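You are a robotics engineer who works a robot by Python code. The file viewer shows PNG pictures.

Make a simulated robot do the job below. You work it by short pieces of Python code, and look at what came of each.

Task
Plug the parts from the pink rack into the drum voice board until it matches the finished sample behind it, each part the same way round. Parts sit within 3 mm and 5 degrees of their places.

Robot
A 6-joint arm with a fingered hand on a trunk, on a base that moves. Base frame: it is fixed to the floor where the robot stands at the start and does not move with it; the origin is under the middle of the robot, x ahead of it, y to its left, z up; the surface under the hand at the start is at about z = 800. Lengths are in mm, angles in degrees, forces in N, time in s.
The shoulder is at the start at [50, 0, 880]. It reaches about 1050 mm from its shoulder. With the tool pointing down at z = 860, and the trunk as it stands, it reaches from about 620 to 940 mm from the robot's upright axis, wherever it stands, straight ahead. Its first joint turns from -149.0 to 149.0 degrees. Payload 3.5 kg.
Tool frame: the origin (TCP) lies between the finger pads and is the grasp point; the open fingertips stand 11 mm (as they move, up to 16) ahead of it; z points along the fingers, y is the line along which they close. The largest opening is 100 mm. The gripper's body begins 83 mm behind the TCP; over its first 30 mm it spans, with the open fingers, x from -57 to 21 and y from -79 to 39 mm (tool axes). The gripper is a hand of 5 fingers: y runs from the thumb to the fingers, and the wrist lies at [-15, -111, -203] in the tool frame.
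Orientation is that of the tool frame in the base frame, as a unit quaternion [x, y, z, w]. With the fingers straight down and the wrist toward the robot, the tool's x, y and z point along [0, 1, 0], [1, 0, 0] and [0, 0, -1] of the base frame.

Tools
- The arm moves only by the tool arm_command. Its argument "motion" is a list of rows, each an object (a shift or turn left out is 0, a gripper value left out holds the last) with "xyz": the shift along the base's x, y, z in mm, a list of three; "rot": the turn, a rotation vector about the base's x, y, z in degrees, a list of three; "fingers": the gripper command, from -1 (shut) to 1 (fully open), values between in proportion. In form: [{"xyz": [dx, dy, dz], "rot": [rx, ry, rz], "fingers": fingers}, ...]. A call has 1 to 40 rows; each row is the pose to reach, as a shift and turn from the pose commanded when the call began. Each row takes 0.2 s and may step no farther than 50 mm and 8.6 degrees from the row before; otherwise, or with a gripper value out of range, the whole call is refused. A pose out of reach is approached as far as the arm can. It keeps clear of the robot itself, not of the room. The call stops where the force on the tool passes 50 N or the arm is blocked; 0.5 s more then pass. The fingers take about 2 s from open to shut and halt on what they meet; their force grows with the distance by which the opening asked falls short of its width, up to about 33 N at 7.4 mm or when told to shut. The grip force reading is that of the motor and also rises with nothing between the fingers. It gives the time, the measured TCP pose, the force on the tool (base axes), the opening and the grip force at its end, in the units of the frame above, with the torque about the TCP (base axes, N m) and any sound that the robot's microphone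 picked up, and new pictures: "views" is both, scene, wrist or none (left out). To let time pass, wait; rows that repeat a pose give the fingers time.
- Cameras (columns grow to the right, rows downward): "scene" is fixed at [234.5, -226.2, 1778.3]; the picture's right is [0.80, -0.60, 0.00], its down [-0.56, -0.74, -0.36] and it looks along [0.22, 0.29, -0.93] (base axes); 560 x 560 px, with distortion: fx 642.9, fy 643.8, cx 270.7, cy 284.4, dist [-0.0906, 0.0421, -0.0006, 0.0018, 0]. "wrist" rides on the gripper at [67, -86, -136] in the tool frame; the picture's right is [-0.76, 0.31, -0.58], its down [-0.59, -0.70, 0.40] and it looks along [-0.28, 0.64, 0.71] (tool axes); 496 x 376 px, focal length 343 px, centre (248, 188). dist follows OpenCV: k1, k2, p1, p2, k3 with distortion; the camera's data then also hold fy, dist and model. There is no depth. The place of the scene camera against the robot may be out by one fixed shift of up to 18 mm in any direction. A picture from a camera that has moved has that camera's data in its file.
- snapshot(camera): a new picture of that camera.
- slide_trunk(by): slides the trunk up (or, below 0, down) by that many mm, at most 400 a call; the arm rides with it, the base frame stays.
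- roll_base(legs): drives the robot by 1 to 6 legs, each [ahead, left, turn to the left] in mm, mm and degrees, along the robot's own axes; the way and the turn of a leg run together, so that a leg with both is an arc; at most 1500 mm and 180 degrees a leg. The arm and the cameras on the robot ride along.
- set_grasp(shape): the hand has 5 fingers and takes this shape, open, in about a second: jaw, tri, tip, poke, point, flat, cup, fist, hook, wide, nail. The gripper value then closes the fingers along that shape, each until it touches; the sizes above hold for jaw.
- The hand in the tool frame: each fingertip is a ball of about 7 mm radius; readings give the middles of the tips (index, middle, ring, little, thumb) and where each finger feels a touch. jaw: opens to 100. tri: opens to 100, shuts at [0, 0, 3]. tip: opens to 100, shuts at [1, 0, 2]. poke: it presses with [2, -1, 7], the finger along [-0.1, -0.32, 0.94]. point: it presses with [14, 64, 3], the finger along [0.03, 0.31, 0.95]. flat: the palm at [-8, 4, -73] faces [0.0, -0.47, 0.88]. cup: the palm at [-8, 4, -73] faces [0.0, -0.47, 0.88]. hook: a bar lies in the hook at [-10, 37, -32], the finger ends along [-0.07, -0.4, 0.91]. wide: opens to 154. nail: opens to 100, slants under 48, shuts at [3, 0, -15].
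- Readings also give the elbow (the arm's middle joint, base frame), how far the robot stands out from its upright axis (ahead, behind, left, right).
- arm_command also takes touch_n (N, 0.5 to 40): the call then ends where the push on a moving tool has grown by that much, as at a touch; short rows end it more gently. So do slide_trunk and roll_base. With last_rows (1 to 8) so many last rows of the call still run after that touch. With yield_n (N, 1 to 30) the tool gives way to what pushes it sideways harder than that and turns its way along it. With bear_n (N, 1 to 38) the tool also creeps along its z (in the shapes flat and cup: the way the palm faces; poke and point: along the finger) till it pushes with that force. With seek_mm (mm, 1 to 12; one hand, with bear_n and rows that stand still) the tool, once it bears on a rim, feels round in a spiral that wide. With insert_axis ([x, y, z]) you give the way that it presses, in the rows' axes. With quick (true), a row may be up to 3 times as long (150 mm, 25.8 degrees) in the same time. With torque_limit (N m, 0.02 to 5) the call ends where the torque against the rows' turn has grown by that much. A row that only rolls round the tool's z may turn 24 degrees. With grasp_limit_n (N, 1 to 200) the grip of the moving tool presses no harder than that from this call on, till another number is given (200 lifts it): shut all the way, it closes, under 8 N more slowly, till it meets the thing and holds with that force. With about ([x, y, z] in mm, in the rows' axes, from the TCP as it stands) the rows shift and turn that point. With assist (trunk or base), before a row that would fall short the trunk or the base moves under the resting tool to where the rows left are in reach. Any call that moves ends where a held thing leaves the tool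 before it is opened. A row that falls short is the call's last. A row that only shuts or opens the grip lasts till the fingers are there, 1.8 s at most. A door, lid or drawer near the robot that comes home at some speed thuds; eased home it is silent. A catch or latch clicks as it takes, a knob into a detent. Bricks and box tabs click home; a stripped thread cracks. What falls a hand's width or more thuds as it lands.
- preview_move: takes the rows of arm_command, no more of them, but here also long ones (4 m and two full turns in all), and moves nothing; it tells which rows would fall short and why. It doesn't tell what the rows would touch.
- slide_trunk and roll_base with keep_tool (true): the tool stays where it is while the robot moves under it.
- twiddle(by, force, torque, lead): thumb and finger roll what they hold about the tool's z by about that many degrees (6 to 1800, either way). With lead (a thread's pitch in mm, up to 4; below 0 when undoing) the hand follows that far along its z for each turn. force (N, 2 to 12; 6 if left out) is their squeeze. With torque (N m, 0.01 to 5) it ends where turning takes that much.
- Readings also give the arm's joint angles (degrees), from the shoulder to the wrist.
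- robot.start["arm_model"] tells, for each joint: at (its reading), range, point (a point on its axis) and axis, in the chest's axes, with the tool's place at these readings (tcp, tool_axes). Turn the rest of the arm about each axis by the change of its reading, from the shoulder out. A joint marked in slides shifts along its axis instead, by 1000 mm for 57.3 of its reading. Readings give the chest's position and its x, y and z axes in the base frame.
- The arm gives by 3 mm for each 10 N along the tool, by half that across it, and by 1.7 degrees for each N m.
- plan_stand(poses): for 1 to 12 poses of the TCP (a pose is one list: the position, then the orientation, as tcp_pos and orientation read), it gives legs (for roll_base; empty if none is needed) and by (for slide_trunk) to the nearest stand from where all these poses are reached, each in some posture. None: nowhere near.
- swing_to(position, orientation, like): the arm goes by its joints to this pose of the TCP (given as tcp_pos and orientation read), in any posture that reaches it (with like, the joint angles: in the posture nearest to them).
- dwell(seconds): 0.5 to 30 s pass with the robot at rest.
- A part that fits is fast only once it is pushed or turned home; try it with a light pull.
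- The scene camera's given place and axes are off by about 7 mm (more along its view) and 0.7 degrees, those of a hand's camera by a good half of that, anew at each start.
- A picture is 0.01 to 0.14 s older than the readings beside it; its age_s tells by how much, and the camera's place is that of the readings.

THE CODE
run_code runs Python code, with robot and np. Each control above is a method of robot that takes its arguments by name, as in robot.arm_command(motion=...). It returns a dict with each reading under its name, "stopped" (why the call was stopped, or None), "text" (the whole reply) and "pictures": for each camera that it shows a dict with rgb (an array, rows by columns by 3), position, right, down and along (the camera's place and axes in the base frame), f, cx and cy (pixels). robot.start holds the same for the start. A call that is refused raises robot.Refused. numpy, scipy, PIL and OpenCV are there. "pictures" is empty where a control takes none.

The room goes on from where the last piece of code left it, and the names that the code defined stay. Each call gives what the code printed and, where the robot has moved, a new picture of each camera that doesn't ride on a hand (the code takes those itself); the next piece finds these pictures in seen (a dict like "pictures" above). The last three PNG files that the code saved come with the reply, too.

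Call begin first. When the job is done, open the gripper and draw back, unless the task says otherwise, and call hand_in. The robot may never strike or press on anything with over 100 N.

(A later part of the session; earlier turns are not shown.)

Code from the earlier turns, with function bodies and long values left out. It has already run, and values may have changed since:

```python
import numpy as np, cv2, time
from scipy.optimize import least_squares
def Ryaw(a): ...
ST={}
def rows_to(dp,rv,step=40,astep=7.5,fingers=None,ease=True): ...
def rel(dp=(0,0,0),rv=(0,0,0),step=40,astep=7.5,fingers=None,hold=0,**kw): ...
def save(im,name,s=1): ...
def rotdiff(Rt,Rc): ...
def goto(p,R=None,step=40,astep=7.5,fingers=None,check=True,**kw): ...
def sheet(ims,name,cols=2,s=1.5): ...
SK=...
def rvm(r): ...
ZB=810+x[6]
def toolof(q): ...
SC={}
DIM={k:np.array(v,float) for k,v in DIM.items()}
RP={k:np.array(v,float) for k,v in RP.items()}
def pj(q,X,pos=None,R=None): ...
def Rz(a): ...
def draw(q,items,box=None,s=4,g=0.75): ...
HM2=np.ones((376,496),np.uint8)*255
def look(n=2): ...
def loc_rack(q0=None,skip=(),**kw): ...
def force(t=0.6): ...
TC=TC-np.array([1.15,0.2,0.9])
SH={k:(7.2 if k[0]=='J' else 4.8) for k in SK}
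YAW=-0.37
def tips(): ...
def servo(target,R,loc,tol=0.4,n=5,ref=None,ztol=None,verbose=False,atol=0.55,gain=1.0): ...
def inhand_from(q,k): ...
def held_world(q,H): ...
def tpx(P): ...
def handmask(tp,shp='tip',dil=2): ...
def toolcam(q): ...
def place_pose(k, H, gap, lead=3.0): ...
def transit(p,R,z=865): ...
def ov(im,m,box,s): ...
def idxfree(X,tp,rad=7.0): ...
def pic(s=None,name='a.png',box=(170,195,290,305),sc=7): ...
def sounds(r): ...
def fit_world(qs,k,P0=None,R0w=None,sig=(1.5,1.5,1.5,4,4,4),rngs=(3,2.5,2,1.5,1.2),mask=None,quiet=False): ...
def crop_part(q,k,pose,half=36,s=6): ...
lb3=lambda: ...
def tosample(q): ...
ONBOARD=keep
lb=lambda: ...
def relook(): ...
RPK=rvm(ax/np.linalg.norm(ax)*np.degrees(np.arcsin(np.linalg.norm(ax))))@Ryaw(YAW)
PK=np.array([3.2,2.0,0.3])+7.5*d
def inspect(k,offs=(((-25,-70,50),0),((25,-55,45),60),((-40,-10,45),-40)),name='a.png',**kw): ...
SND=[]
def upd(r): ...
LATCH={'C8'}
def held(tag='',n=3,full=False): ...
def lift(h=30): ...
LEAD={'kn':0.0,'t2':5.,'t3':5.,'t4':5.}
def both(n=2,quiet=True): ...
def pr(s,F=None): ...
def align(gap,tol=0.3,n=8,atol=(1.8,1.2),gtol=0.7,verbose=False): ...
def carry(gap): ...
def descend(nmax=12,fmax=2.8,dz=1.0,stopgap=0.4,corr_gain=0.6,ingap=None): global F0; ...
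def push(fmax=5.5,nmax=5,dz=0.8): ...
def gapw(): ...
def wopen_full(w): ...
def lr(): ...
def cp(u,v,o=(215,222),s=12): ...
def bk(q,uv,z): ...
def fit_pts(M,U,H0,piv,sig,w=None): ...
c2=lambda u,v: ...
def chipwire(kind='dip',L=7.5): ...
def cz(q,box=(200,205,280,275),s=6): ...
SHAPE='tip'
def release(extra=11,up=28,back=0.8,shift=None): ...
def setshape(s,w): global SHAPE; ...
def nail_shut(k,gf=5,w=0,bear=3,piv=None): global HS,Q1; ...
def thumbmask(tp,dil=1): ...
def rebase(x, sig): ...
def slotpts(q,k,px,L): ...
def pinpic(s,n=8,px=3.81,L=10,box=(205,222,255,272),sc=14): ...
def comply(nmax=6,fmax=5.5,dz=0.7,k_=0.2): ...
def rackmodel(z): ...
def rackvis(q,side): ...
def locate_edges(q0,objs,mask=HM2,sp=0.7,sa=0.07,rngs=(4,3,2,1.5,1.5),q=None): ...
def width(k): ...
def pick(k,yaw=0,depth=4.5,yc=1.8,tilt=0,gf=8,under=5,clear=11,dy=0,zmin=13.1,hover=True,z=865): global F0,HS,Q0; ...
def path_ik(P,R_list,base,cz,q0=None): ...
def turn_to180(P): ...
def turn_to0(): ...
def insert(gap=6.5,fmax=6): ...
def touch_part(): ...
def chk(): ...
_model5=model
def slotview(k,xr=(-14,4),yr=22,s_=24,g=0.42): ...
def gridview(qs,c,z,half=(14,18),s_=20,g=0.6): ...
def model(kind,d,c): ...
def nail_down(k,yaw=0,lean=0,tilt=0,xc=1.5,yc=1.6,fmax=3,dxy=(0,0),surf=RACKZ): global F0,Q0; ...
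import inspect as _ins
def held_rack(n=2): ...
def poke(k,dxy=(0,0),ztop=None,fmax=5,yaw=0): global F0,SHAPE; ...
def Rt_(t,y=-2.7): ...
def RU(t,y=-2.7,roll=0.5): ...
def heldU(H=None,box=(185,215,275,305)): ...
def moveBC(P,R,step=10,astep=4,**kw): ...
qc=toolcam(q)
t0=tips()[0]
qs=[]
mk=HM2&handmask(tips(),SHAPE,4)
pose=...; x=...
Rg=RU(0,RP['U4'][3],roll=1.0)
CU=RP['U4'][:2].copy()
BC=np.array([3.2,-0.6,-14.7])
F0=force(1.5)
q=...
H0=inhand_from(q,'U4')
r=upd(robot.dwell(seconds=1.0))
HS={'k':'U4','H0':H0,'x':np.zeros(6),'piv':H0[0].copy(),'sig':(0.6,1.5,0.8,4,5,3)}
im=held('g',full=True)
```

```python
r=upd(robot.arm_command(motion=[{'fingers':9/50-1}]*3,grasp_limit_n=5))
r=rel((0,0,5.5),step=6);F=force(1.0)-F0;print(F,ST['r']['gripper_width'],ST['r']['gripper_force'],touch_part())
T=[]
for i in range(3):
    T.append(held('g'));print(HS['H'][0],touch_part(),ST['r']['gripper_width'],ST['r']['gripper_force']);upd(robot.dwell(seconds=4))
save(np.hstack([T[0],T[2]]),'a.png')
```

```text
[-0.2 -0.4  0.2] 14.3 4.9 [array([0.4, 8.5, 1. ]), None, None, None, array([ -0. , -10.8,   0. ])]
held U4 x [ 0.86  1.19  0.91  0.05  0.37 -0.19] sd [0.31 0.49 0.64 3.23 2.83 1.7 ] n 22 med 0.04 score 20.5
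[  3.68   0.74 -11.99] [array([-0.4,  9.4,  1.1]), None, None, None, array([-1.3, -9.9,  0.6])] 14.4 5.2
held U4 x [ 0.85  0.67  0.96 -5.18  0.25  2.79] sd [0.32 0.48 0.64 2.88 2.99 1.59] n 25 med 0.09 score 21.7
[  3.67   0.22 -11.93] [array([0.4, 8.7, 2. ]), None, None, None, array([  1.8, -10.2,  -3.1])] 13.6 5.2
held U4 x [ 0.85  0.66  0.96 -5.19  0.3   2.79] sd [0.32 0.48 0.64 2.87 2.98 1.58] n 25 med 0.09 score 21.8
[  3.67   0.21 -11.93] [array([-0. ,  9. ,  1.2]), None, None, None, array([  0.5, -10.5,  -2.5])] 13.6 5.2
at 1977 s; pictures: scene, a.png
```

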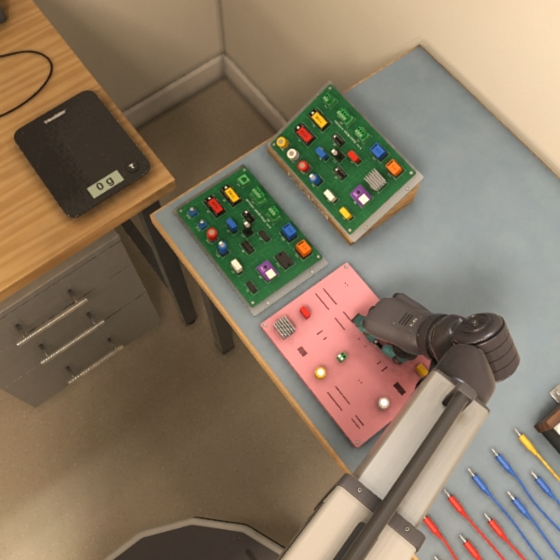

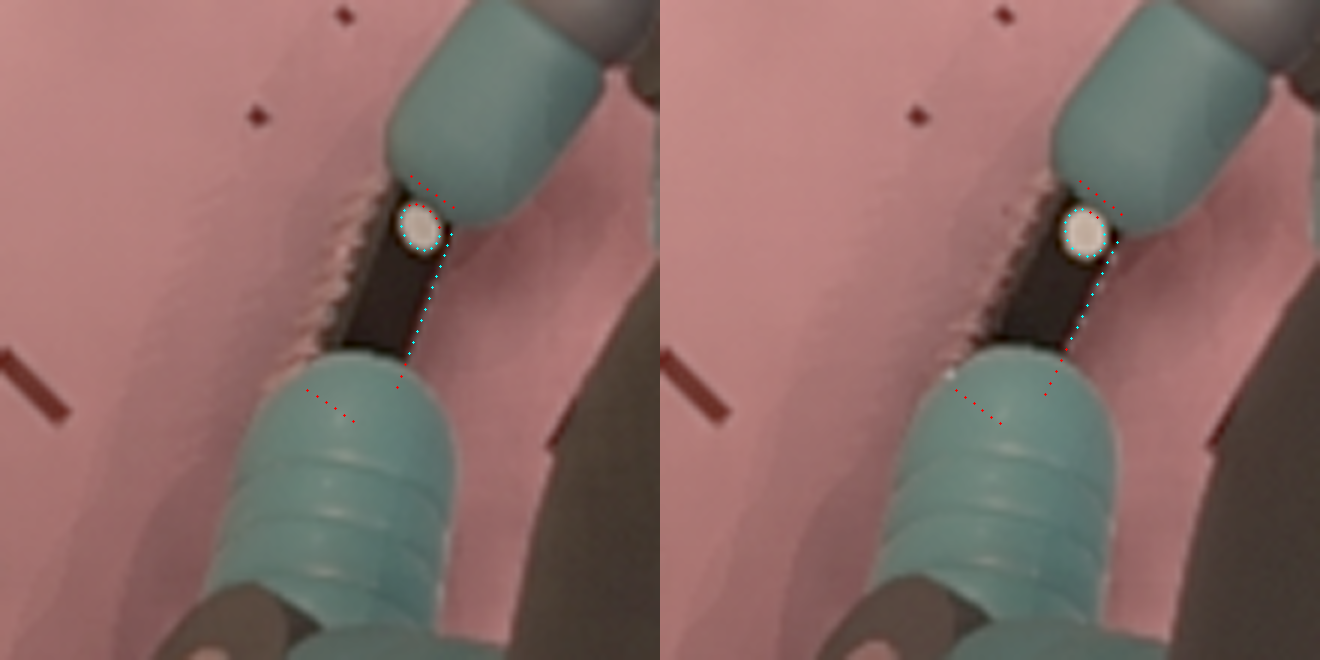

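```python
rebase(HS['x'],(0.6,1.0,0.6,2.5,3,2.5));LEAD['dip']=3.3
T_,Rt0,ref=place_pose('U4',HS['H'],14,3.3);print(T_-Rt0@ref,rotdiff(Rt0,Ryaw(90)))
Rt1=rvm([3,0,0])@Rt0;print(rotdiff(Rt1,Ryaw(90)))
goto([ST['p'][0],ST['p'][1],832],None,step=8);chk()
goto([505,20,840],Ryaw(90),step=15,astep=4);chk()
goto(np.r_[(T_-Rt1@ref)[:2],842],Rt1,step=15,astep=4);chk();print(ST['r']['gripper_width'])
goto(T_-Rt1@ref,Rt1,step=8);chk();s=both(3);pr(s)
def pinpic2(s,k='U4',n=8,px=3.81,L=10,box=(215,222,270,277),sc=12,zt=-7.3):
    q=s['q'];H=s['H'];X=np.array([(-px,(i-(n-1)/2)*2.54,z) for i in range(n) for z in(-1.0,zt)])@H[1].T+H[0]
    return np.hstack([draw(toolcam(q),[],box,sc,0.42),draw(toolcam(q),[(X,(0,255,255)),slotpts(q,k,px,L)],box,sc,0.42)])
save(pinpic2(s,box=(205,215,275,290),sc=10),'a.png')
```

```text
[471.87 144.13 823.76] [-4.12 -0.24  2.09]
[-1.12 -0.29  2.09]
13.7
e [0.2 0.9] gap 11.9 ang [ 4.2 -0.5 -0.3] x [ 0.   1.9  0.  -1.4 -0.5  0.1]
at 1984 s; pictures: scene, a.png
```

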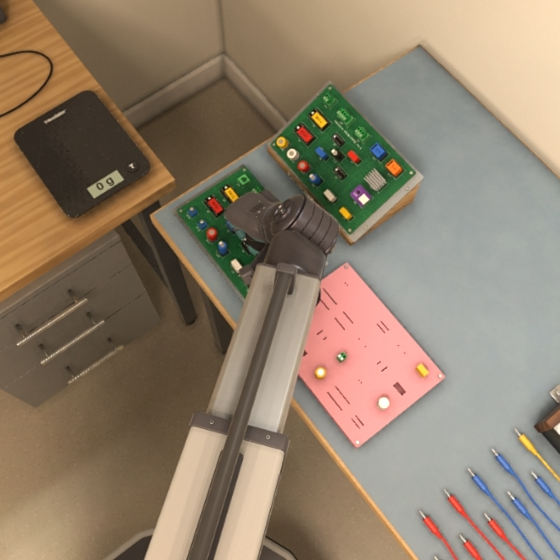

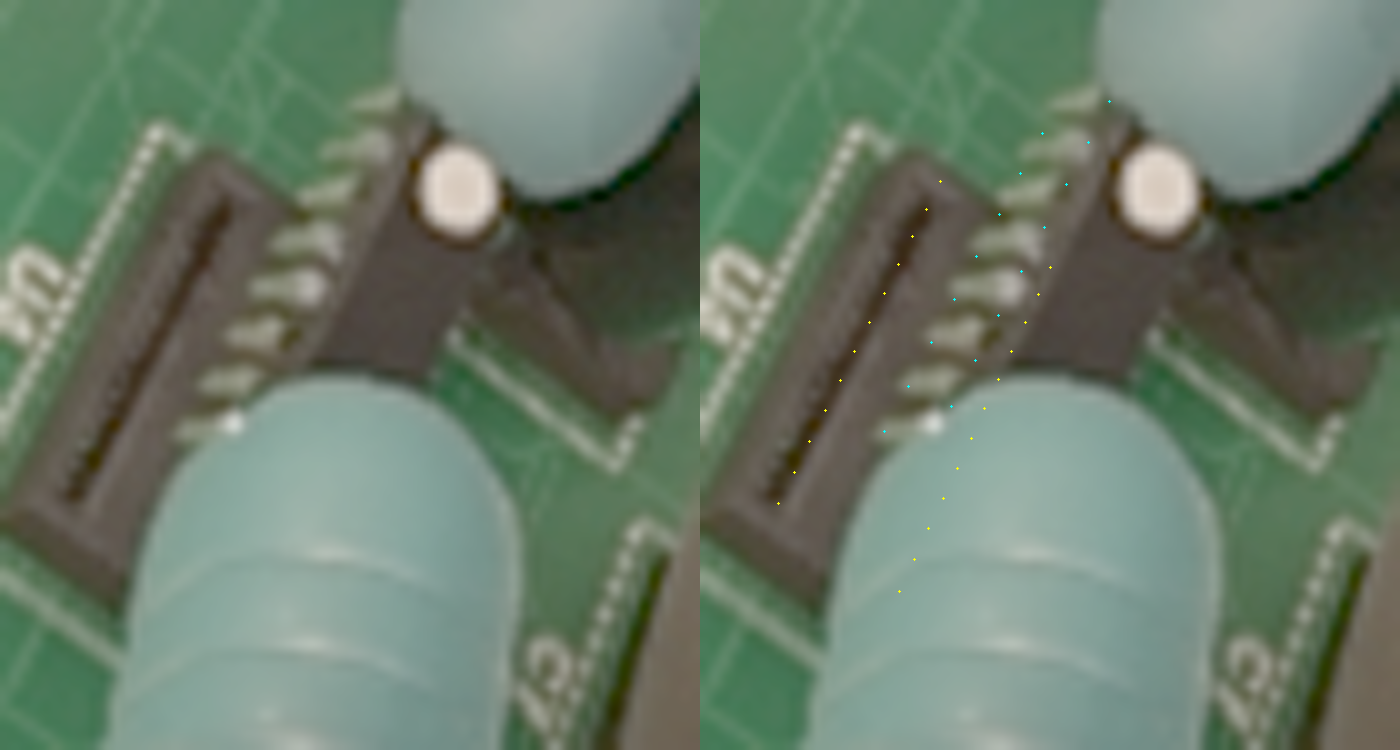

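```python
pk=lambda u,v,o=(205,215),sc=10:np.array([o[0]+(u+.5)/sc-.5,o[1]+(v+.5)/sc-.5])
tipsU=[(172,436),(197,386),(227,337),(250,290),(272,243),(298,198),(322,155),(350,107)]
shU=[(240,424),(262,378),(287,331),(312,286),(335,240),(357,192),(382,146)]
q=s['q'];qc=toolcam(q);H=HS['H']
def posef(z): return H[0]+z[:3],rvm(z[3:6])@H[1]
def linedist(A_,B_,u):
    d=(B_-A_)/np.linalg.norm(B_-A_);return np.cross(d,u-A_)
def res(z):
    P,R=posef(z);ys=(np.arange(8)-3.5)*2.54
    r=[(tpx(np.c_[np.full(8,-3.81),ys,np.full(8,-z[6])]@R.T+P)-np.array([pk(*a) for a in tipsU])).ravel()/0.35]
    r.append((tpx(np.c_[np.full(7,-3.81),ys[:7],np.full(7,-z[7])]@R.T+P)-np.array([pk(*a) for a in shU])).ravel()/0.5)
    Xm,Tm=model('dip',DIM['dip'],R.T@(TC-P))
    r.append((tpx((R@np.array([0,6.1,0.05])+P)[None])[0]-pk(459,190))/0.15)
    e=tpx(np.array([[z[8],-9,0],[z[8],9,0],[-z[8],-9,0],[-z[8],9,0]])@R.T+P)
    r.append(np.array([linedist(e[0],e[1],pk(*a)) for a in((432,368),(452,318),(490,245))]+[linedist(e[2],e[3],pk(*a)) for a in((318,358),(370,250),(428,125))])/0.5)
    r.append(np.array([z[0]/1,z[1]/1,z[2]/1.0,z[3]/15,z[4]/15,z[5]/10,(z[6]-8)/0.4,(z[7]-2)/1,(z[8]-3.1)/0.3]))
    return np.concatenate(r)
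so=least_squares(res,np.r_[np.zeros(6),8,2,3.1]);print(so.x,np.sqrt(np.diag(np.linalg.inv(so.jac.T@so.jac))),so.cost)
HN=posef(so.x);print(HN[0],rotdiff(toolof(q)[1]@HN[1],Rz(YAW)))
s2=dict(s);s2['H']=HN;save(pinpic2(s2,box=(205,215,275,290),sc=10,zt=-so.x[6]),'a.png')
```

```text
[  0.1   -0.82  -0.34 -10.07   1.39  -4.31   7.93   1.58   2.76] [0.3  0.42 0.62 1.29 1.5  0.58 0.34 0.25 0.1 ] 9.201607209490987
[  3.81  -0.7  -12.28] [14.22  1.48  3.9 ]
at 1984 s; pictures: a.png
```

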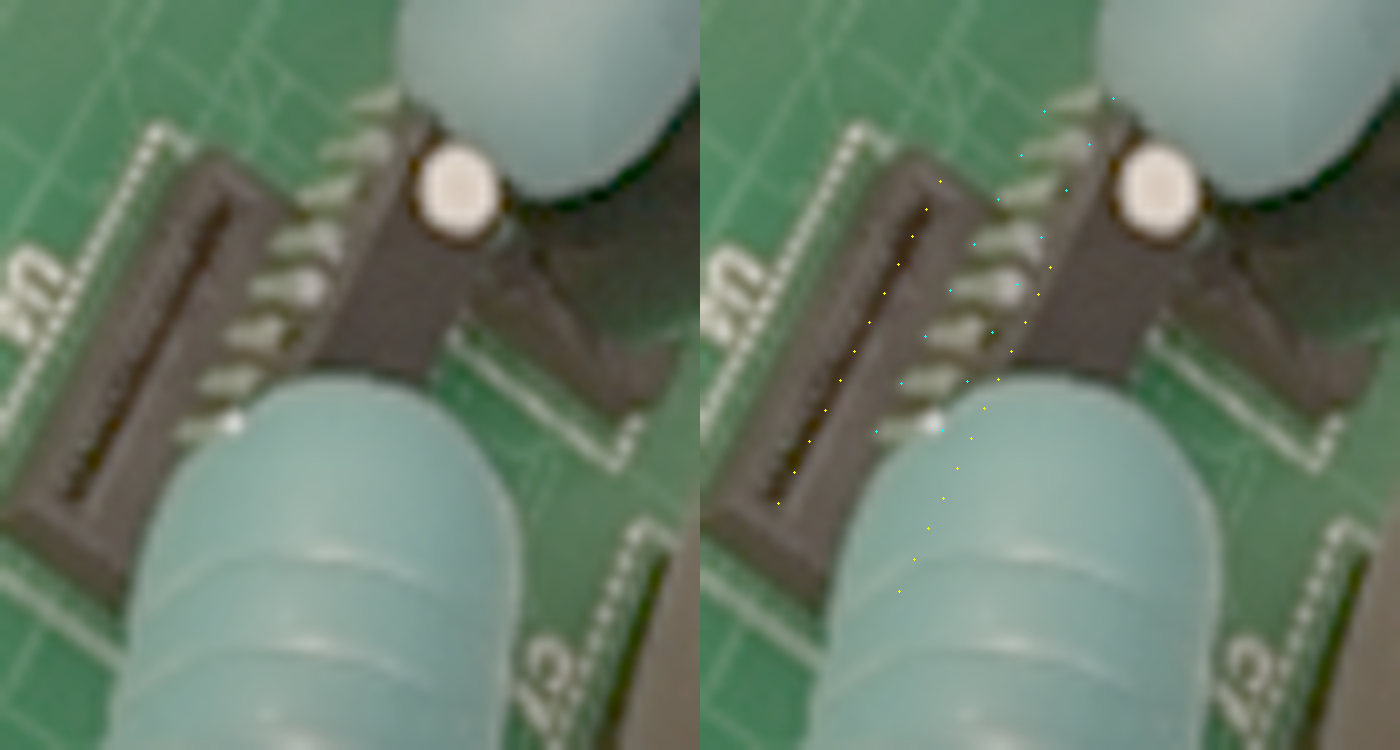

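```python
HS['H0']=(HN[0]-[0,2,0],HN[1]);HS['piv']=HN[0]-[0,2,0];HS['x']=np.array([0,2,0,0,0,0.]);HS['sig']=(0.02,0.02,0.02,0.05,0.05,0.05);HS['H']=HN
def u4state():
    s=both(3);P,R=held_world(s['q'],HS['H']);a=P+R@np.array([0,-8.89,-7.9]);b=P+R@np.array([0,8.89,-7.9]);O=np.r_[SC['U4'],ZB+SH['U4']]
    s['a']=Rz(-YAW)@(a-O);s['b']=Rz(-YAW)@(b-O);s['aw']=a;s['roll']=np.degrees(np.arcsin(-R[2,0]));s['yaw']=np.degrees(np.arctan2(-(s['b']-s['a'])[0],(s['b']-s['a'])[1]))
    print('a',s['a'],'b',s['b'],'roll %.1f yaw %.1f'%(s['roll'],s['yaw']),ST['r']['gripper_width']);return s
def u4go(z,y=-8.2,n=5,dx=0):
    for i in range(n):
        s=u4state();e=np.array([dx,y,z])-s['a'];rv=np.array([0,-s['roll'],-s['yaw']])
        if np.abs(rv).max()<1.0: rv[:]=0
        if np.abs(e[:2]).max()<0.3 and abs(e[2])<0.6 and not rv.any(): break
        if np.linalg.norm(e)<1.5: e*=0.8
        a=s['aw']-toolof(s['q'])[0];rv*=0.85;rel(e+a-rvm(rv)@a,rv,step=4,astep=3);chk()
    else: s=u4state()
    return s
s=u4go(3.5,n=2);s=u4go(1.3);save(pinpic2(s,box=(205,215,275,290),sc=10,zt=-7.9),'a.png');print(ST['r'].get('touch'))
```

```text
a [ 0.32 -7.17  6.43] b [-0.82 10.02 10.81] roll 1.1 yaw 3.8 13.7
a [ 0.25 -8.28  3.65] b [-0.07  8.97  7.93] roll -0.1 yaw 1.0 13.7
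a [-0.52 -8.74  3.32] b [-0.51  8.5   7.67] roll 0.2 yaw -0.0 13.7
a [-0.5  -8.72  3.36] b [-0.48  8.52  7.71] roll 0.2 yaw -0.0 13.7
a [ 0.2  -7.65  1.95] b [0.21 9.58 6.31] roll 0.2 yaw -0.0 13.7
a [-0.28 -8.23  1.67] b [-0.27  9.01  6.01] roll 0.2 yaw -0.1 13.7
[[3.6, 9.2, -13.2], None, None, None, [3.3, -10.0, -8.1]]
at 1989 s; pictures: scene, a.png
```

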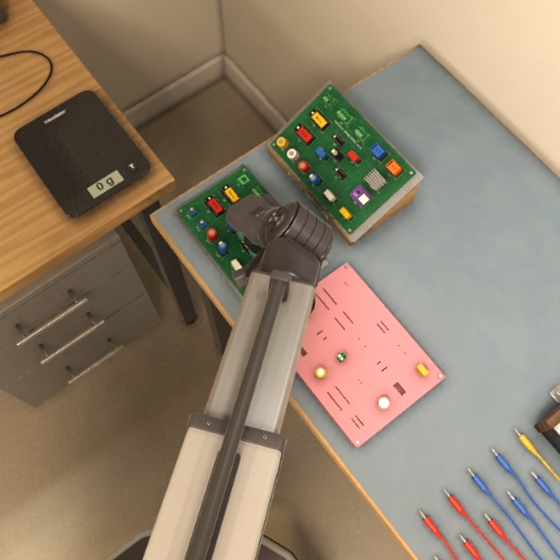

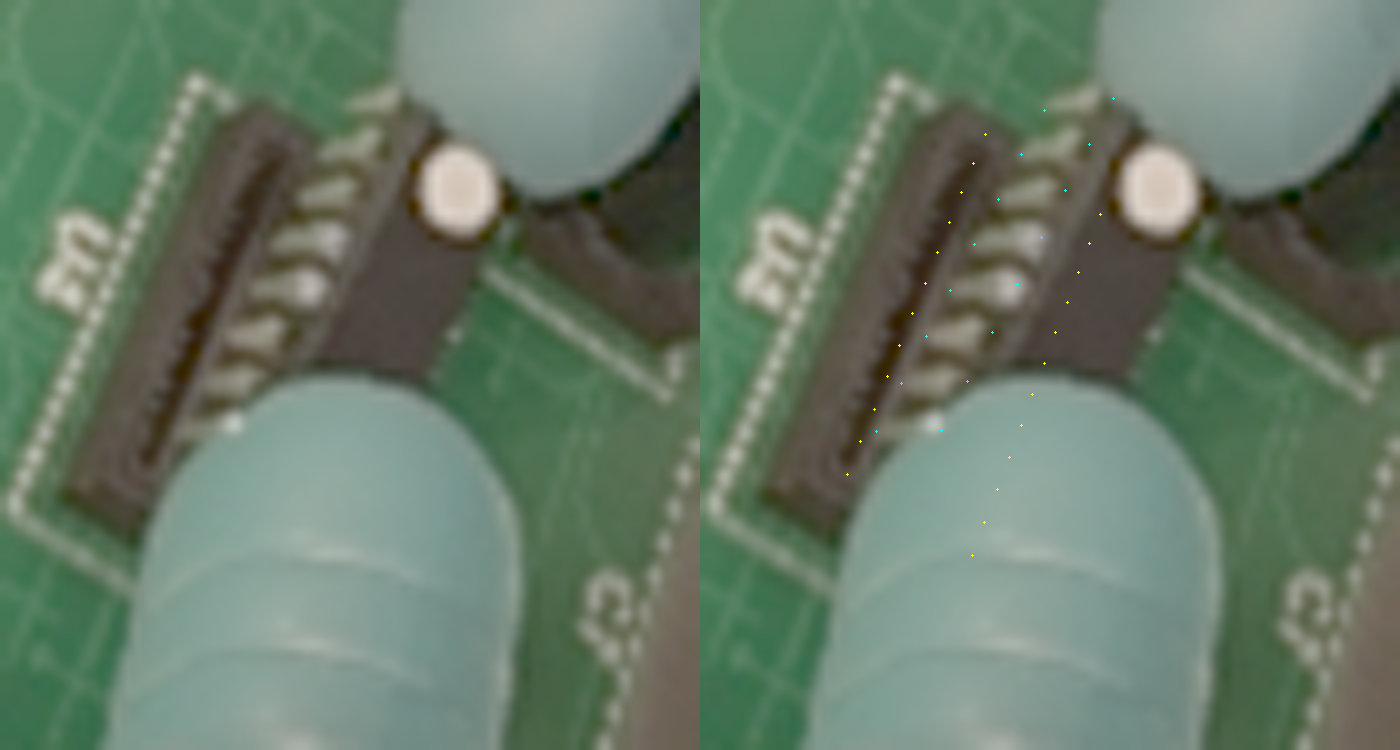

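```python
F0=force(1.5);n0=len(SND)
for i in range(7):
    e=np.array([-0.15,-8.2])-s['a'][:2]
    rel(np.r_[np.clip(0.6*e,-0.5,0.5),-0.8]);F=force(0.8)-F0;s=u4state();print('   F',F,ST['r'].get('touch'))
    if F[2]>2.0 or s['a'][2]<-3.2 or len(SND)>n0: break
save(pinpic2(s,box=(205,215,275,290),sc=10,zt=-7.9),'a.png')
```

```text
a [-0.72 -8.69  0.61] b [-0.7   8.54  4.98] roll 0.2 yaw -0.1 13.7
   F [-0.2  0.7  2.7] [[3.3, 9.1, -14.6], [-10.5, 25.1, -22.3], None, None, [3.3, -9.0, -7.9]]
at 1993 s; pictures: scene, a.png
```

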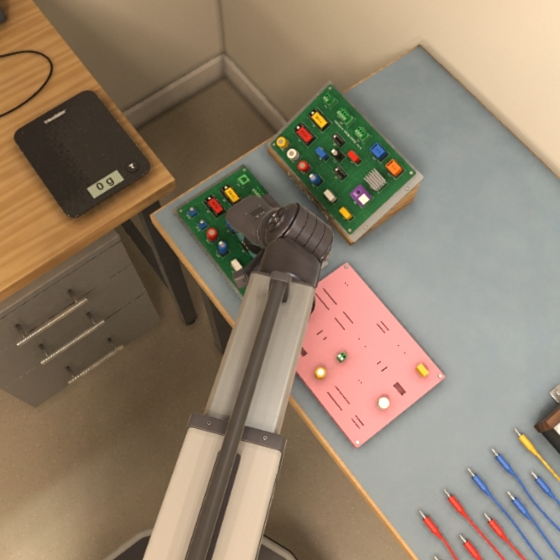

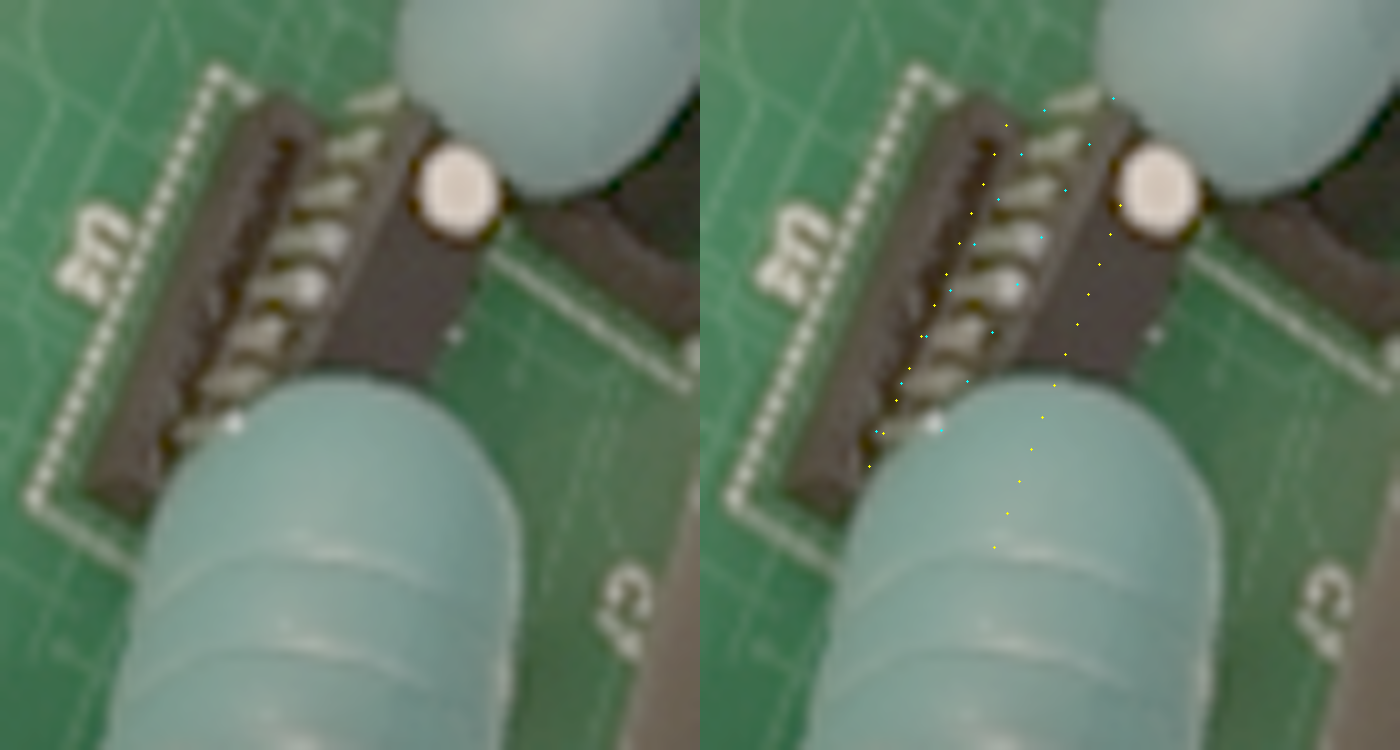

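```python
rel((0,0,3.5),step=3);s=u4state();print(ST['r'].get('touch'))
a=s['aw']-toolof(s['q'])[0];rv=np.array([9,0,0.]);rel(a-rvm(rv)@a,rv,step=4,astep=3);chk()
s=u4go(1.3,y=-7.7,dx=-0.3);F0=force(1.5);n0=len(SND);T=[pinpic2(s,box=(205,215,275,290),sc=8,zt=-7.9)]
for i in range(8):
    e=np.array([-0.3,-7.7])-s['a'][:2]
    rel(np.r_[np.clip(0.6*e,-0.5,0.5),-0.8]);F=force(0.8)-F0;s=u4state();print('   F',F,ST['r'].get('touch'))
    if F[2]>2.0 or s['a'][2]<-3.4 or len(SND)>n0: break
T.append(pinpic2(s,box=(205,215,275,290),sc=8,zt=-7.9));save(np.vstack(T),'a.png')
```

```text
a [-1.04 -9.01  4.24] b [-1.02  8.24  8.58] roll 0.2 yaw -0.1 13.7
[[2.7, 9.5, -14.0], None, None, None, [2.2, -10.4, -8.1]]
a [ 0.08 -9.16  3.8 ] b [ 0.11  7.19 10.78] roll 0.3 yaw -0.1 13.7
a [ 0.01 -7.48  1.41] b [0.03 8.87 8.4 ] roll 0.2 yaw -0.1 13.7
a [-1.26 -7.46  1.  ] b [-1.21  8.89  7.98] roll 0.4 yaw -0.2 13.7
a [-0.3  -7.78  0.56] b [-0.26  8.57  7.55] roll 0.3 yaw -0.1 13.7
a [-0.17 -7.53  1.23] b [-0.14  8.82  8.21] roll 0.3 yaw -0.1 13.7
a [-0.18 -7.56  1.22] b [-0.15  8.8   8.21] roll 0.3 yaw -0.1 13.7
   F [ 0.6  0.3 -0.3] [[2.6, 9.4, -14.1], None, None, None, [2.8, -9.8, -7.8]]
a [-0.04 -7.32 -0.15] b [-0.    9.02  6.83] roll 0.4 yaw -0.1 13.4
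   F [ 0.5  0.4 -0.2] [[2.7, 9.8, -14.1], None, None, None, [3.2, -9.9, -8.8]]
a [-0.49 -7.89 -0.5 ] b [-0.45  8.46  6.49] roll 0.4 yaw -0.1 13.4
   F [0.  0.8 0.6] [[3.5, 10.0, -13.7], None, None, None, [1.9, -9.7, -7.7]]
a [-0.42 -7.69 -1.69] b [-0.38  8.66  5.29] roll 0.3 yaw -0.1 13.4
   F [ 0.   0.5 -0.1] [[2.7, 9.8, -14.7], None, None, None, [3.4, -10.0, -7.9]]
a [-0.35 -7.53 -1.81] b [-0.32  8.82  5.17] roll 0.3 yaw -0.1 13.4
   F [1.  0.2 0. ] [[2.6, 9.9, -14.4], None, None, None, [3.3, -10.2, -8.5]]
a [-0.7  -7.82 -2.07] b [-0.7   8.51  4.95] roll -0.0 yaw 0.0 13.5
   F [0.1 0.4 1.8] [[3.4, 9.6, -13.8], None, None, None, [3.5, -9.2, -7.6]]
a [-0.68 -7.75 -2.26] b [-0.68  8.6   4.73] roll -0.0 yaw 0.0 13.5
   F [ 0.7 -0.2  3.6] [[3.4, 9.9, -14.4], None, None, None, [2.7, -9.6, -8.9]]
at 2013 s; pictures: scene, a.png
```

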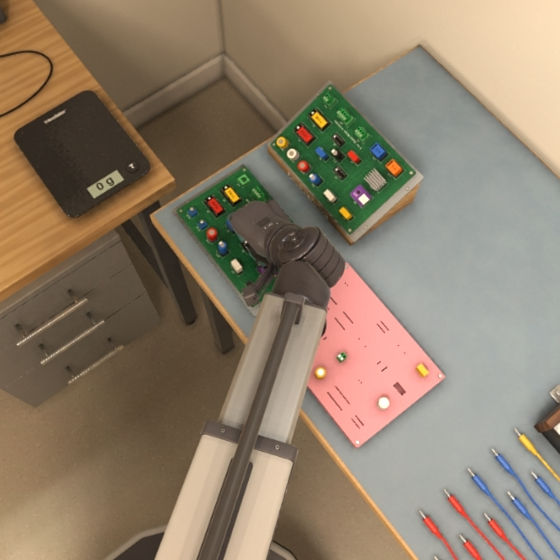

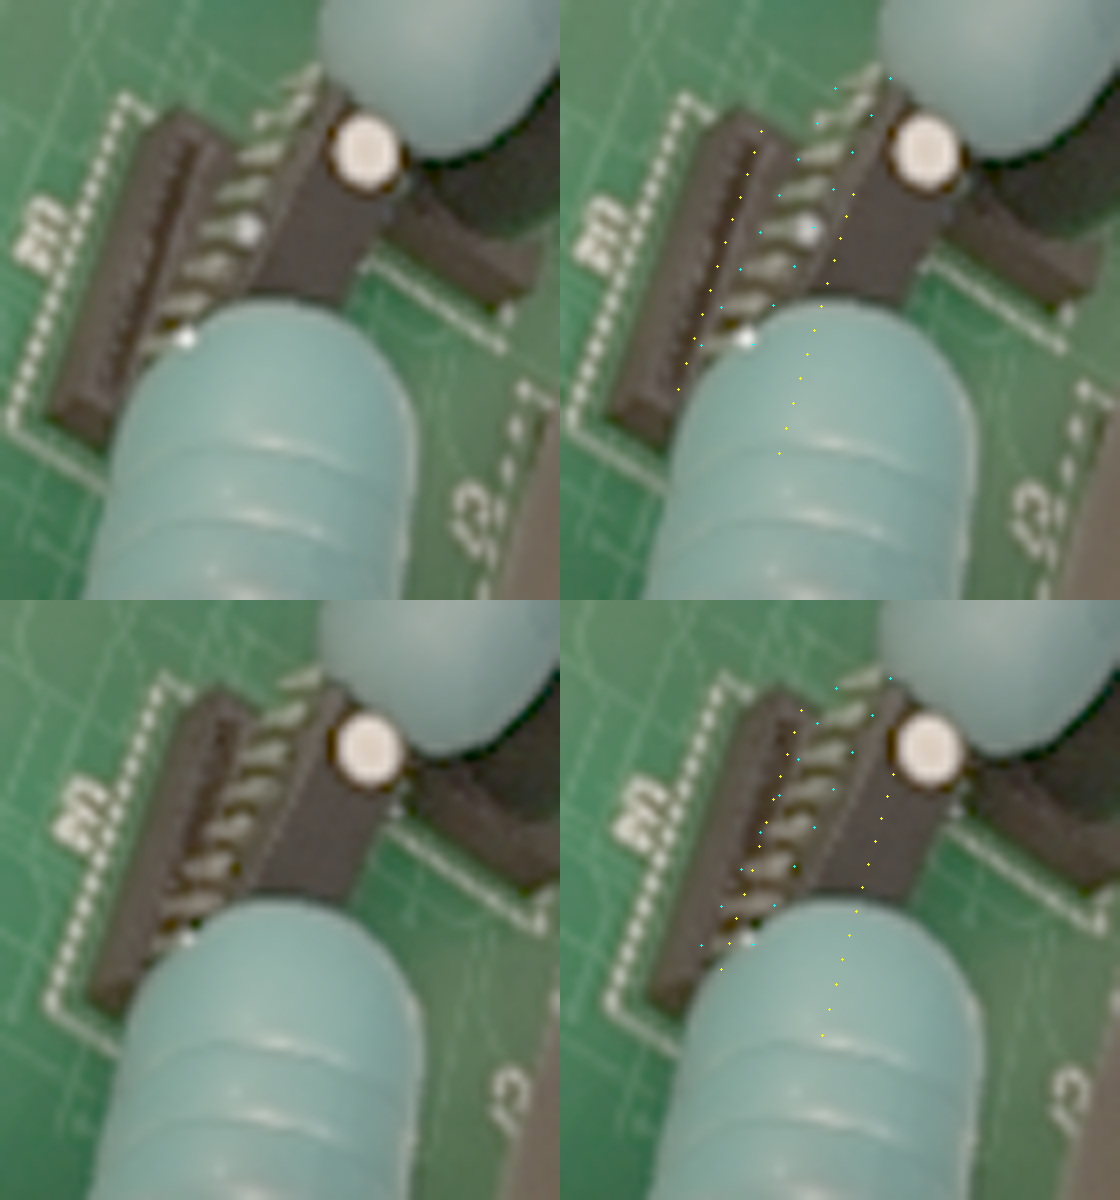

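```python
rel((0.3,0,0.6));print(force(0.8)-F0)
r=upd(robot.arm_command(motion=[{'fingers':w/50-1} for w in (13,13,13,16,16,16,19,19,19,22,22,22)],grasp_limit_n=5));print(gapw(),r.get('touch'),force()-F0)
q=look(3);save(draw(q,[],(205,215,275,290),10,0.45),'a.png')
```

```text
[ 0.5 -0.7  2. ]
26.103117085832615 [None, None, None, None, [2.0, -40.1, -9.1]] [0.2 0.7 1.6]
at 2018 s; pictures: scene, a.png
```

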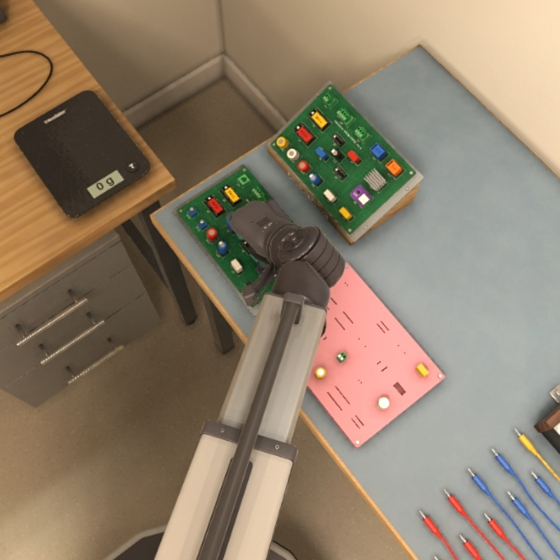

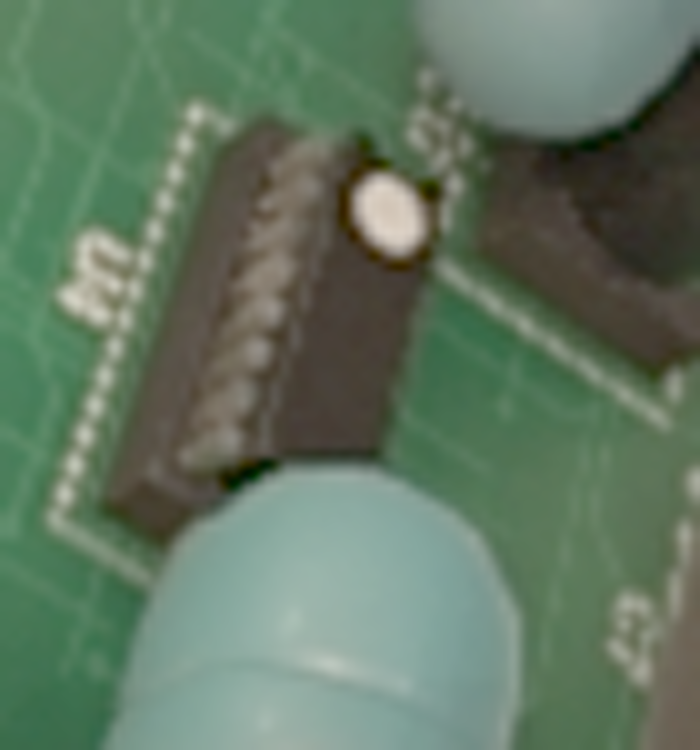

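```python
rel((0,0,5),step=3);print(ST['r'].get('touch'));rel((0,0,45),step=12);ONBOARD['U4']=None
goto([468,120,870],Ryaw(45),step=25);goto([468,120,870],Ryaw(0),step=25)
print(poke('U4',(-0.5,0),fmax=5))
goto([ST['p'][0],ST['p'][1]-20,872],Ryaw(0),step=25);setshape('tip',20)
pose,x,T=inspect('U4',offs=(((5,-55,55),0),((25,-55,55),60),((15,-50,55),100)))
```

```text
None
[0.  0.4 1.5] None
False
placed U4 offset [ 0.37 -0.14 -0.46] turn [1.9 1.1 5.6] sd [0.1 0.1 0.2 1.1 2.2 0.7] 108 0.13
at 2059 s; pictures: scene, a.png
```

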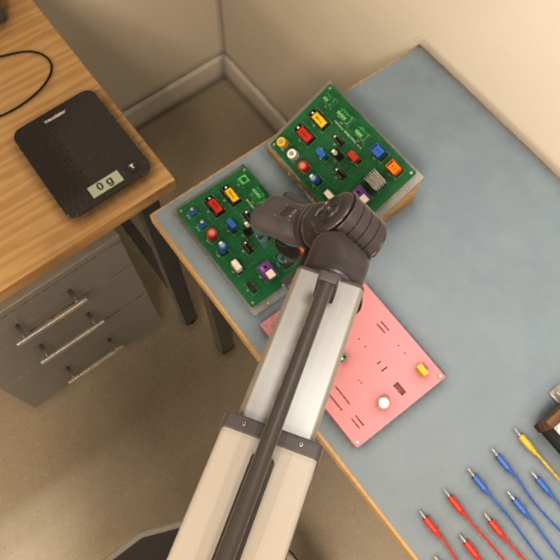

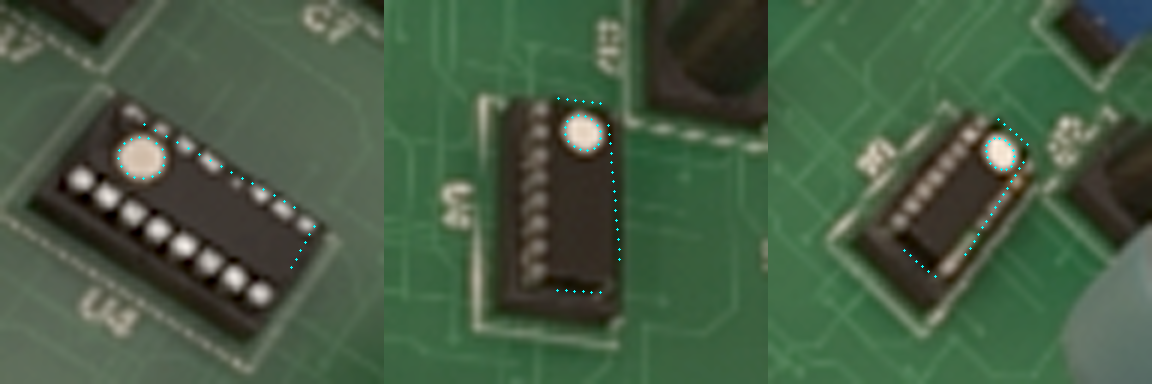

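```python
q=lb();save(gridview([q],SC['U4'],ZB+9.2,half=(10,14),s_=24,g=0.5),'b.png')
goto([480,110,872],Ryaw(45),step=25);goto([480,120,872],Ryaw(0),step=25)
upd(robot.set_grasp(shape='poke'));SHAPE='poke';print(ST['r']['fingertips'])
c=np.r_[SC['U4'],ZB+9.2];Rg=RPK
print(robot.preview_move(motion=rows_to(c-[0,0,3]-Rg@PK-ST['p'],rotdiff(Rg,ST['R'])))['text'][:300])
transit(c+[0,0,14]-Rg@PK,Rg,z=862);q=lb();tw,Rt=toolof(q);print(tw+Rt@PK-c,q['info'],ST['p']-tw,ST['r']['fingertips'])
save(draw(q,[(tw+Rt@PK,(255,0,0)),(c,(0,255,255))],(130,130,330,330),4,0.55),'a.png')
```

```text
[[2.2, 5.9, 1.0], [-9.0, -7.7, -25.2], [-25.0, -13.0, -33.6], [-37.0, -13.0, -40.4], [11.3, 1.0, -36.9]]
every row is in reach
fingertips at the last pose, as now bent (base frame): [[472.0, 144.0, 826.0], [451.0, 130.0, 845.0], [444.0, 114.0, 849.0], [441.0, 101.0, 856.0], [456.0, 149.0, 860.0]]
[ 0.96  0.   13.54] {'d': array([ 0.3 , -0.16,  0.51,  0.04,  0.02,  0.07]), 'n': 79, 'med': 0.09} [-1.14 -1.72  0.37] [[2.2, 0.5, 0.1], [-9.4, -12.5, -32.0], [-24.2, -16.7, -41.5], [-34.4, -15.6, -47.7], [5.7, -3.5, -39.3]]
at 2067 s; pictures: scene, b.png, a.png
```

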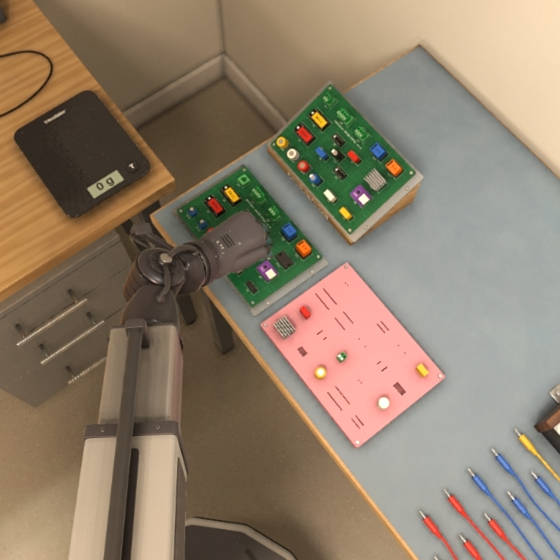

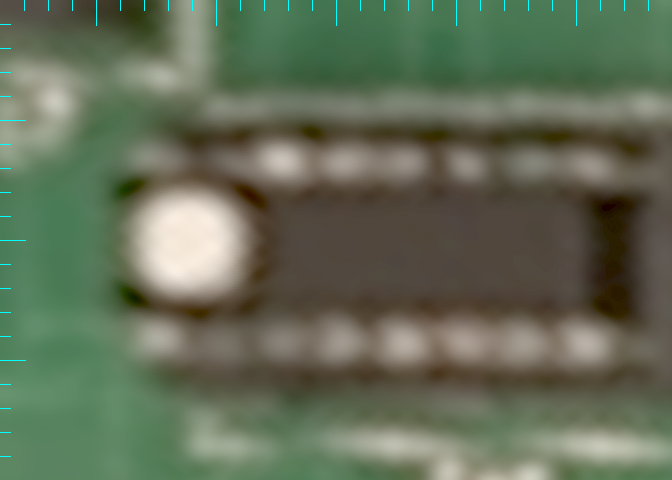

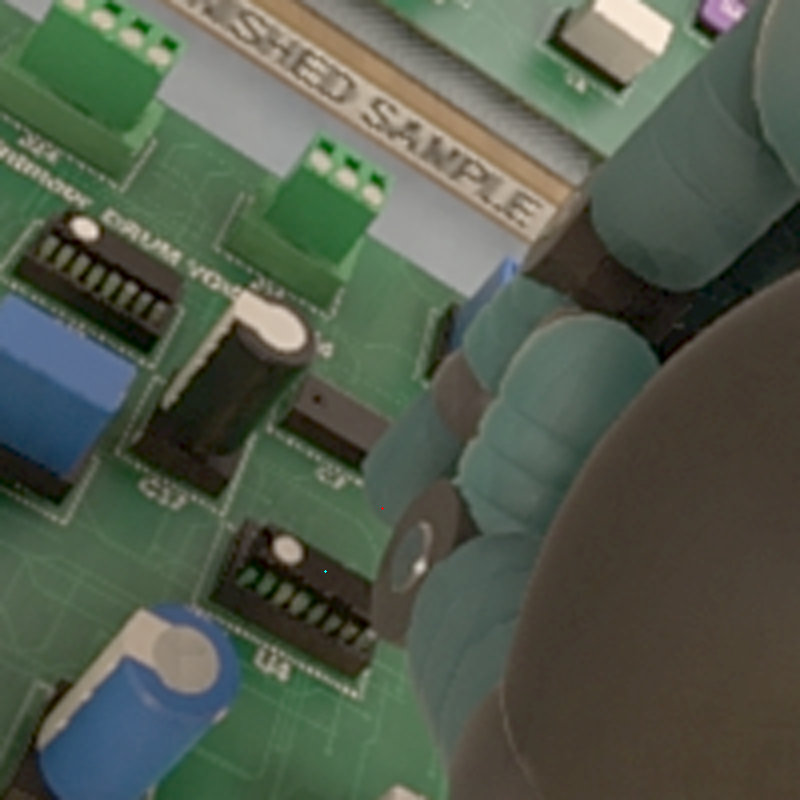

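```python
n0=len(SND);q=servo(c+[-0.3,0,4],Rg,lb,ref=PK,tol=0.6,n=3,atol=2,verbose=True);F0=force(1.2)
for i in range(12):
    tw,Rt=toolof(q);e=(c+[-0.3,0,0]-(tw+Rt@PK))[:2]
    rel(np.r_[np.clip(0.4*e,-0.4,0.4),-0.9]);F=force(0.7)-F0;t=ST['r'].get('touch');q=lb();tw,Rt=toolof(q);print(tw+Rt@PK-c,F,t)
    if F[2]>5 or len(SND)>n0: break
save(draw(q,[(tw+Rt@PK,(255,0,0)),(c,(0,255,255))],(160,190,280,310),6,0.55),'a.png')
rel((0,0,25),step=8)
```

```text
servo [-1.24  0.   -9.59] [ 0.11  0.03 -0.02] 79 0.1
servo [ 0.33 -0.51 -0.01] [ 0.1  -0.03 -0.03] 75 0.12
servo [-0.45 -0.17  0.32] [ 0.08 -0.01 -0.03] 72 0.11
[-0.2   0.12  2.75] [ 0.1 -1.  -0.2] None
[-0.08 -1.04  1.52] [-0.6  0.2 -0.2] None
[-0.12 -0.79  1.2 ] [-0.3  0.2  0. ] None
[-0.14 -0.53 -0.12] [-0.3 -0.2 -0.3] None
[-0.26 -0.05 -0.63] [-0.9  0.7  0.2] None
[-0.18  0.32 -1.29] [ 0.4 -0.3  1.4] [[2.0, 1.5, 6.5], None, None, None, None]
***  2081.5 heard: snap
[-0.18  0.5  -1.72] [ 0.6 -0.9  2. ] [[0.9, 1.3, 4.8], None, None, None, None]
at 2084 s; pictures: scene, a.png
```

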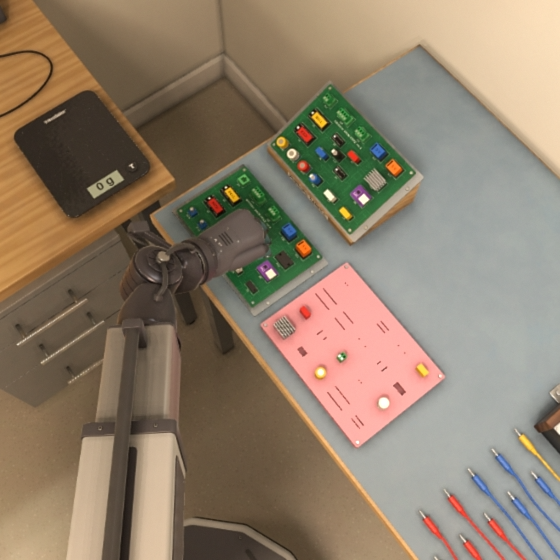

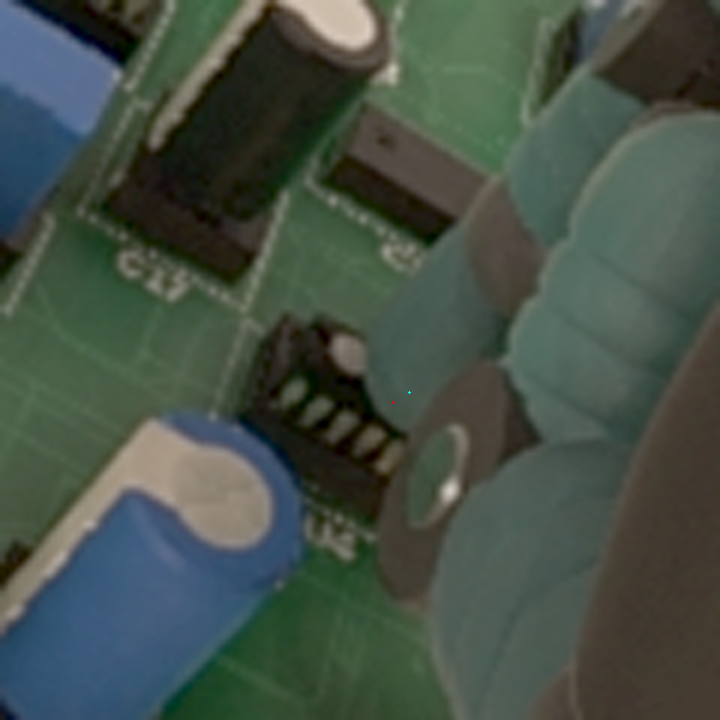

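```python
LATCH.add('U4');goto([ST['p'][0]+10,ST['p'][1]-20,875],Ryaw(0),step=25);setshape('tip',30)
def pv(P,R): return robot.preview_move(motion=rows_to(np.array(P,float)-ST['p'],rotdiff(R,ST['R'])))['text'][:130].replace('\n','|')
for k in('H12','C7','RV18','J13','RV19','C9'):
    for a in(0,90): print(k,a,pv(np.r_[RP[k][:2],823],Ryaw(a)))
print(pv([501.7,90,830],Ryaw(90)))
print(SK['H12'],SK['C7'],SK['C9']);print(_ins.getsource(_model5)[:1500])
```

```text
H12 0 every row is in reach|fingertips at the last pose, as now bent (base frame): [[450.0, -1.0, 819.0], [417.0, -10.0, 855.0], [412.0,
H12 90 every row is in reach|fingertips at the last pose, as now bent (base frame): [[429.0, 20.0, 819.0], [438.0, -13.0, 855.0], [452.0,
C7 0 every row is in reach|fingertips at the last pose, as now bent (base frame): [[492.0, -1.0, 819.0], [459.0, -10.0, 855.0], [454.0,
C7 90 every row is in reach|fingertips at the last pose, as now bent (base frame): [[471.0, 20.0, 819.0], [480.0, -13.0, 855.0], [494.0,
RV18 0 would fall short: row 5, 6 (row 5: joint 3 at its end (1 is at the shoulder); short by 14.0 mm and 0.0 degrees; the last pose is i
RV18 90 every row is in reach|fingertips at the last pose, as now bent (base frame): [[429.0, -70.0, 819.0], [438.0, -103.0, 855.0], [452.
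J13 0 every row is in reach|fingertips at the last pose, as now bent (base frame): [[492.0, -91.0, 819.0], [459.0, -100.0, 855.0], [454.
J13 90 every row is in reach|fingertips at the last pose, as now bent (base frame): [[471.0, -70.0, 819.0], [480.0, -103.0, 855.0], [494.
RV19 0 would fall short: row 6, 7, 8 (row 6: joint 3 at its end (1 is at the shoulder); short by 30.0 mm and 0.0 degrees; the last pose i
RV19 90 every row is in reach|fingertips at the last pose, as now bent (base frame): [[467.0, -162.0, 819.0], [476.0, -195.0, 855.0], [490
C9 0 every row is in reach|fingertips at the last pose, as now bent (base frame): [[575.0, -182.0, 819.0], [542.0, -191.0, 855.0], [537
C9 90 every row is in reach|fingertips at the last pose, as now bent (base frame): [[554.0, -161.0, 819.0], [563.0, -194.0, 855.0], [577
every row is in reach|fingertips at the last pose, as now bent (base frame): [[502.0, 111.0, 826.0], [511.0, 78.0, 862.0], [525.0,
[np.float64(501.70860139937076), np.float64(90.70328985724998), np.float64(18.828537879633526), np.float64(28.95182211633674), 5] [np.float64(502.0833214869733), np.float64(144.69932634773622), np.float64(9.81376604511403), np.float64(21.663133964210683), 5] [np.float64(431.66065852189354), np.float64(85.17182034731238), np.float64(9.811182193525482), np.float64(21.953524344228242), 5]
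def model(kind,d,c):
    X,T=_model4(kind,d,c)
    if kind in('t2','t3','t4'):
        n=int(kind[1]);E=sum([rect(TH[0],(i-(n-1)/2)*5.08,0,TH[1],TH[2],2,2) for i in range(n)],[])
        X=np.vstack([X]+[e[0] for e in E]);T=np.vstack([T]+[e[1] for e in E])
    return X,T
at 2088 s; pictures: scene
```

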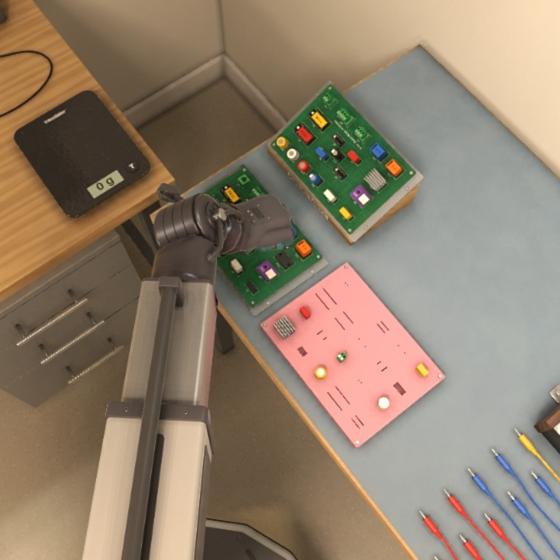

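```python
QH=[]
for p,a in(([440,-12,850],0),([440,-12,850],45),([437,-14,848],90)):
    goto(p,Ryaw(a),step=25);QH.append(loc_rack(look(3),skip=('H12',),mask=HM2&handmask(tips(),SHAPE,4)));print(QH[-1]['info'])
T=[crop_part(q,'H12',(RP['H12'][:3],Rz(RP['H12'][3])),44,6) for q in QH]
G=[gridview([q],RP['H12'][:2],825.1,half=(22,22),s_=12,g=0.7) for q in QH]
sheet(T+G,'a.png',3,1)
```

```text
{'d': array([0.61, 0.43, 0.08, 0.  , 0.03, 0.03]), 'n': 95, 'med': 0.22, 'sd': array([0.24, 0.25, 0.37])}
{'d': array([-0.01, -0.1 , -0.02, -0.  ,  0.  ,  0.  ]), 'n': 20, 'med': 0.06, 'sd': array([0.37, 0.31, 0.63])}
{'d': array([-0.14, -0.23, -0.19, -0.01,  0.01,  0.  ]), 'n': 13, 'med': 0.1, 'sd': array([0.32, 0.45, 0.59])}
at 2095 s; pictures: scene, a.png
```

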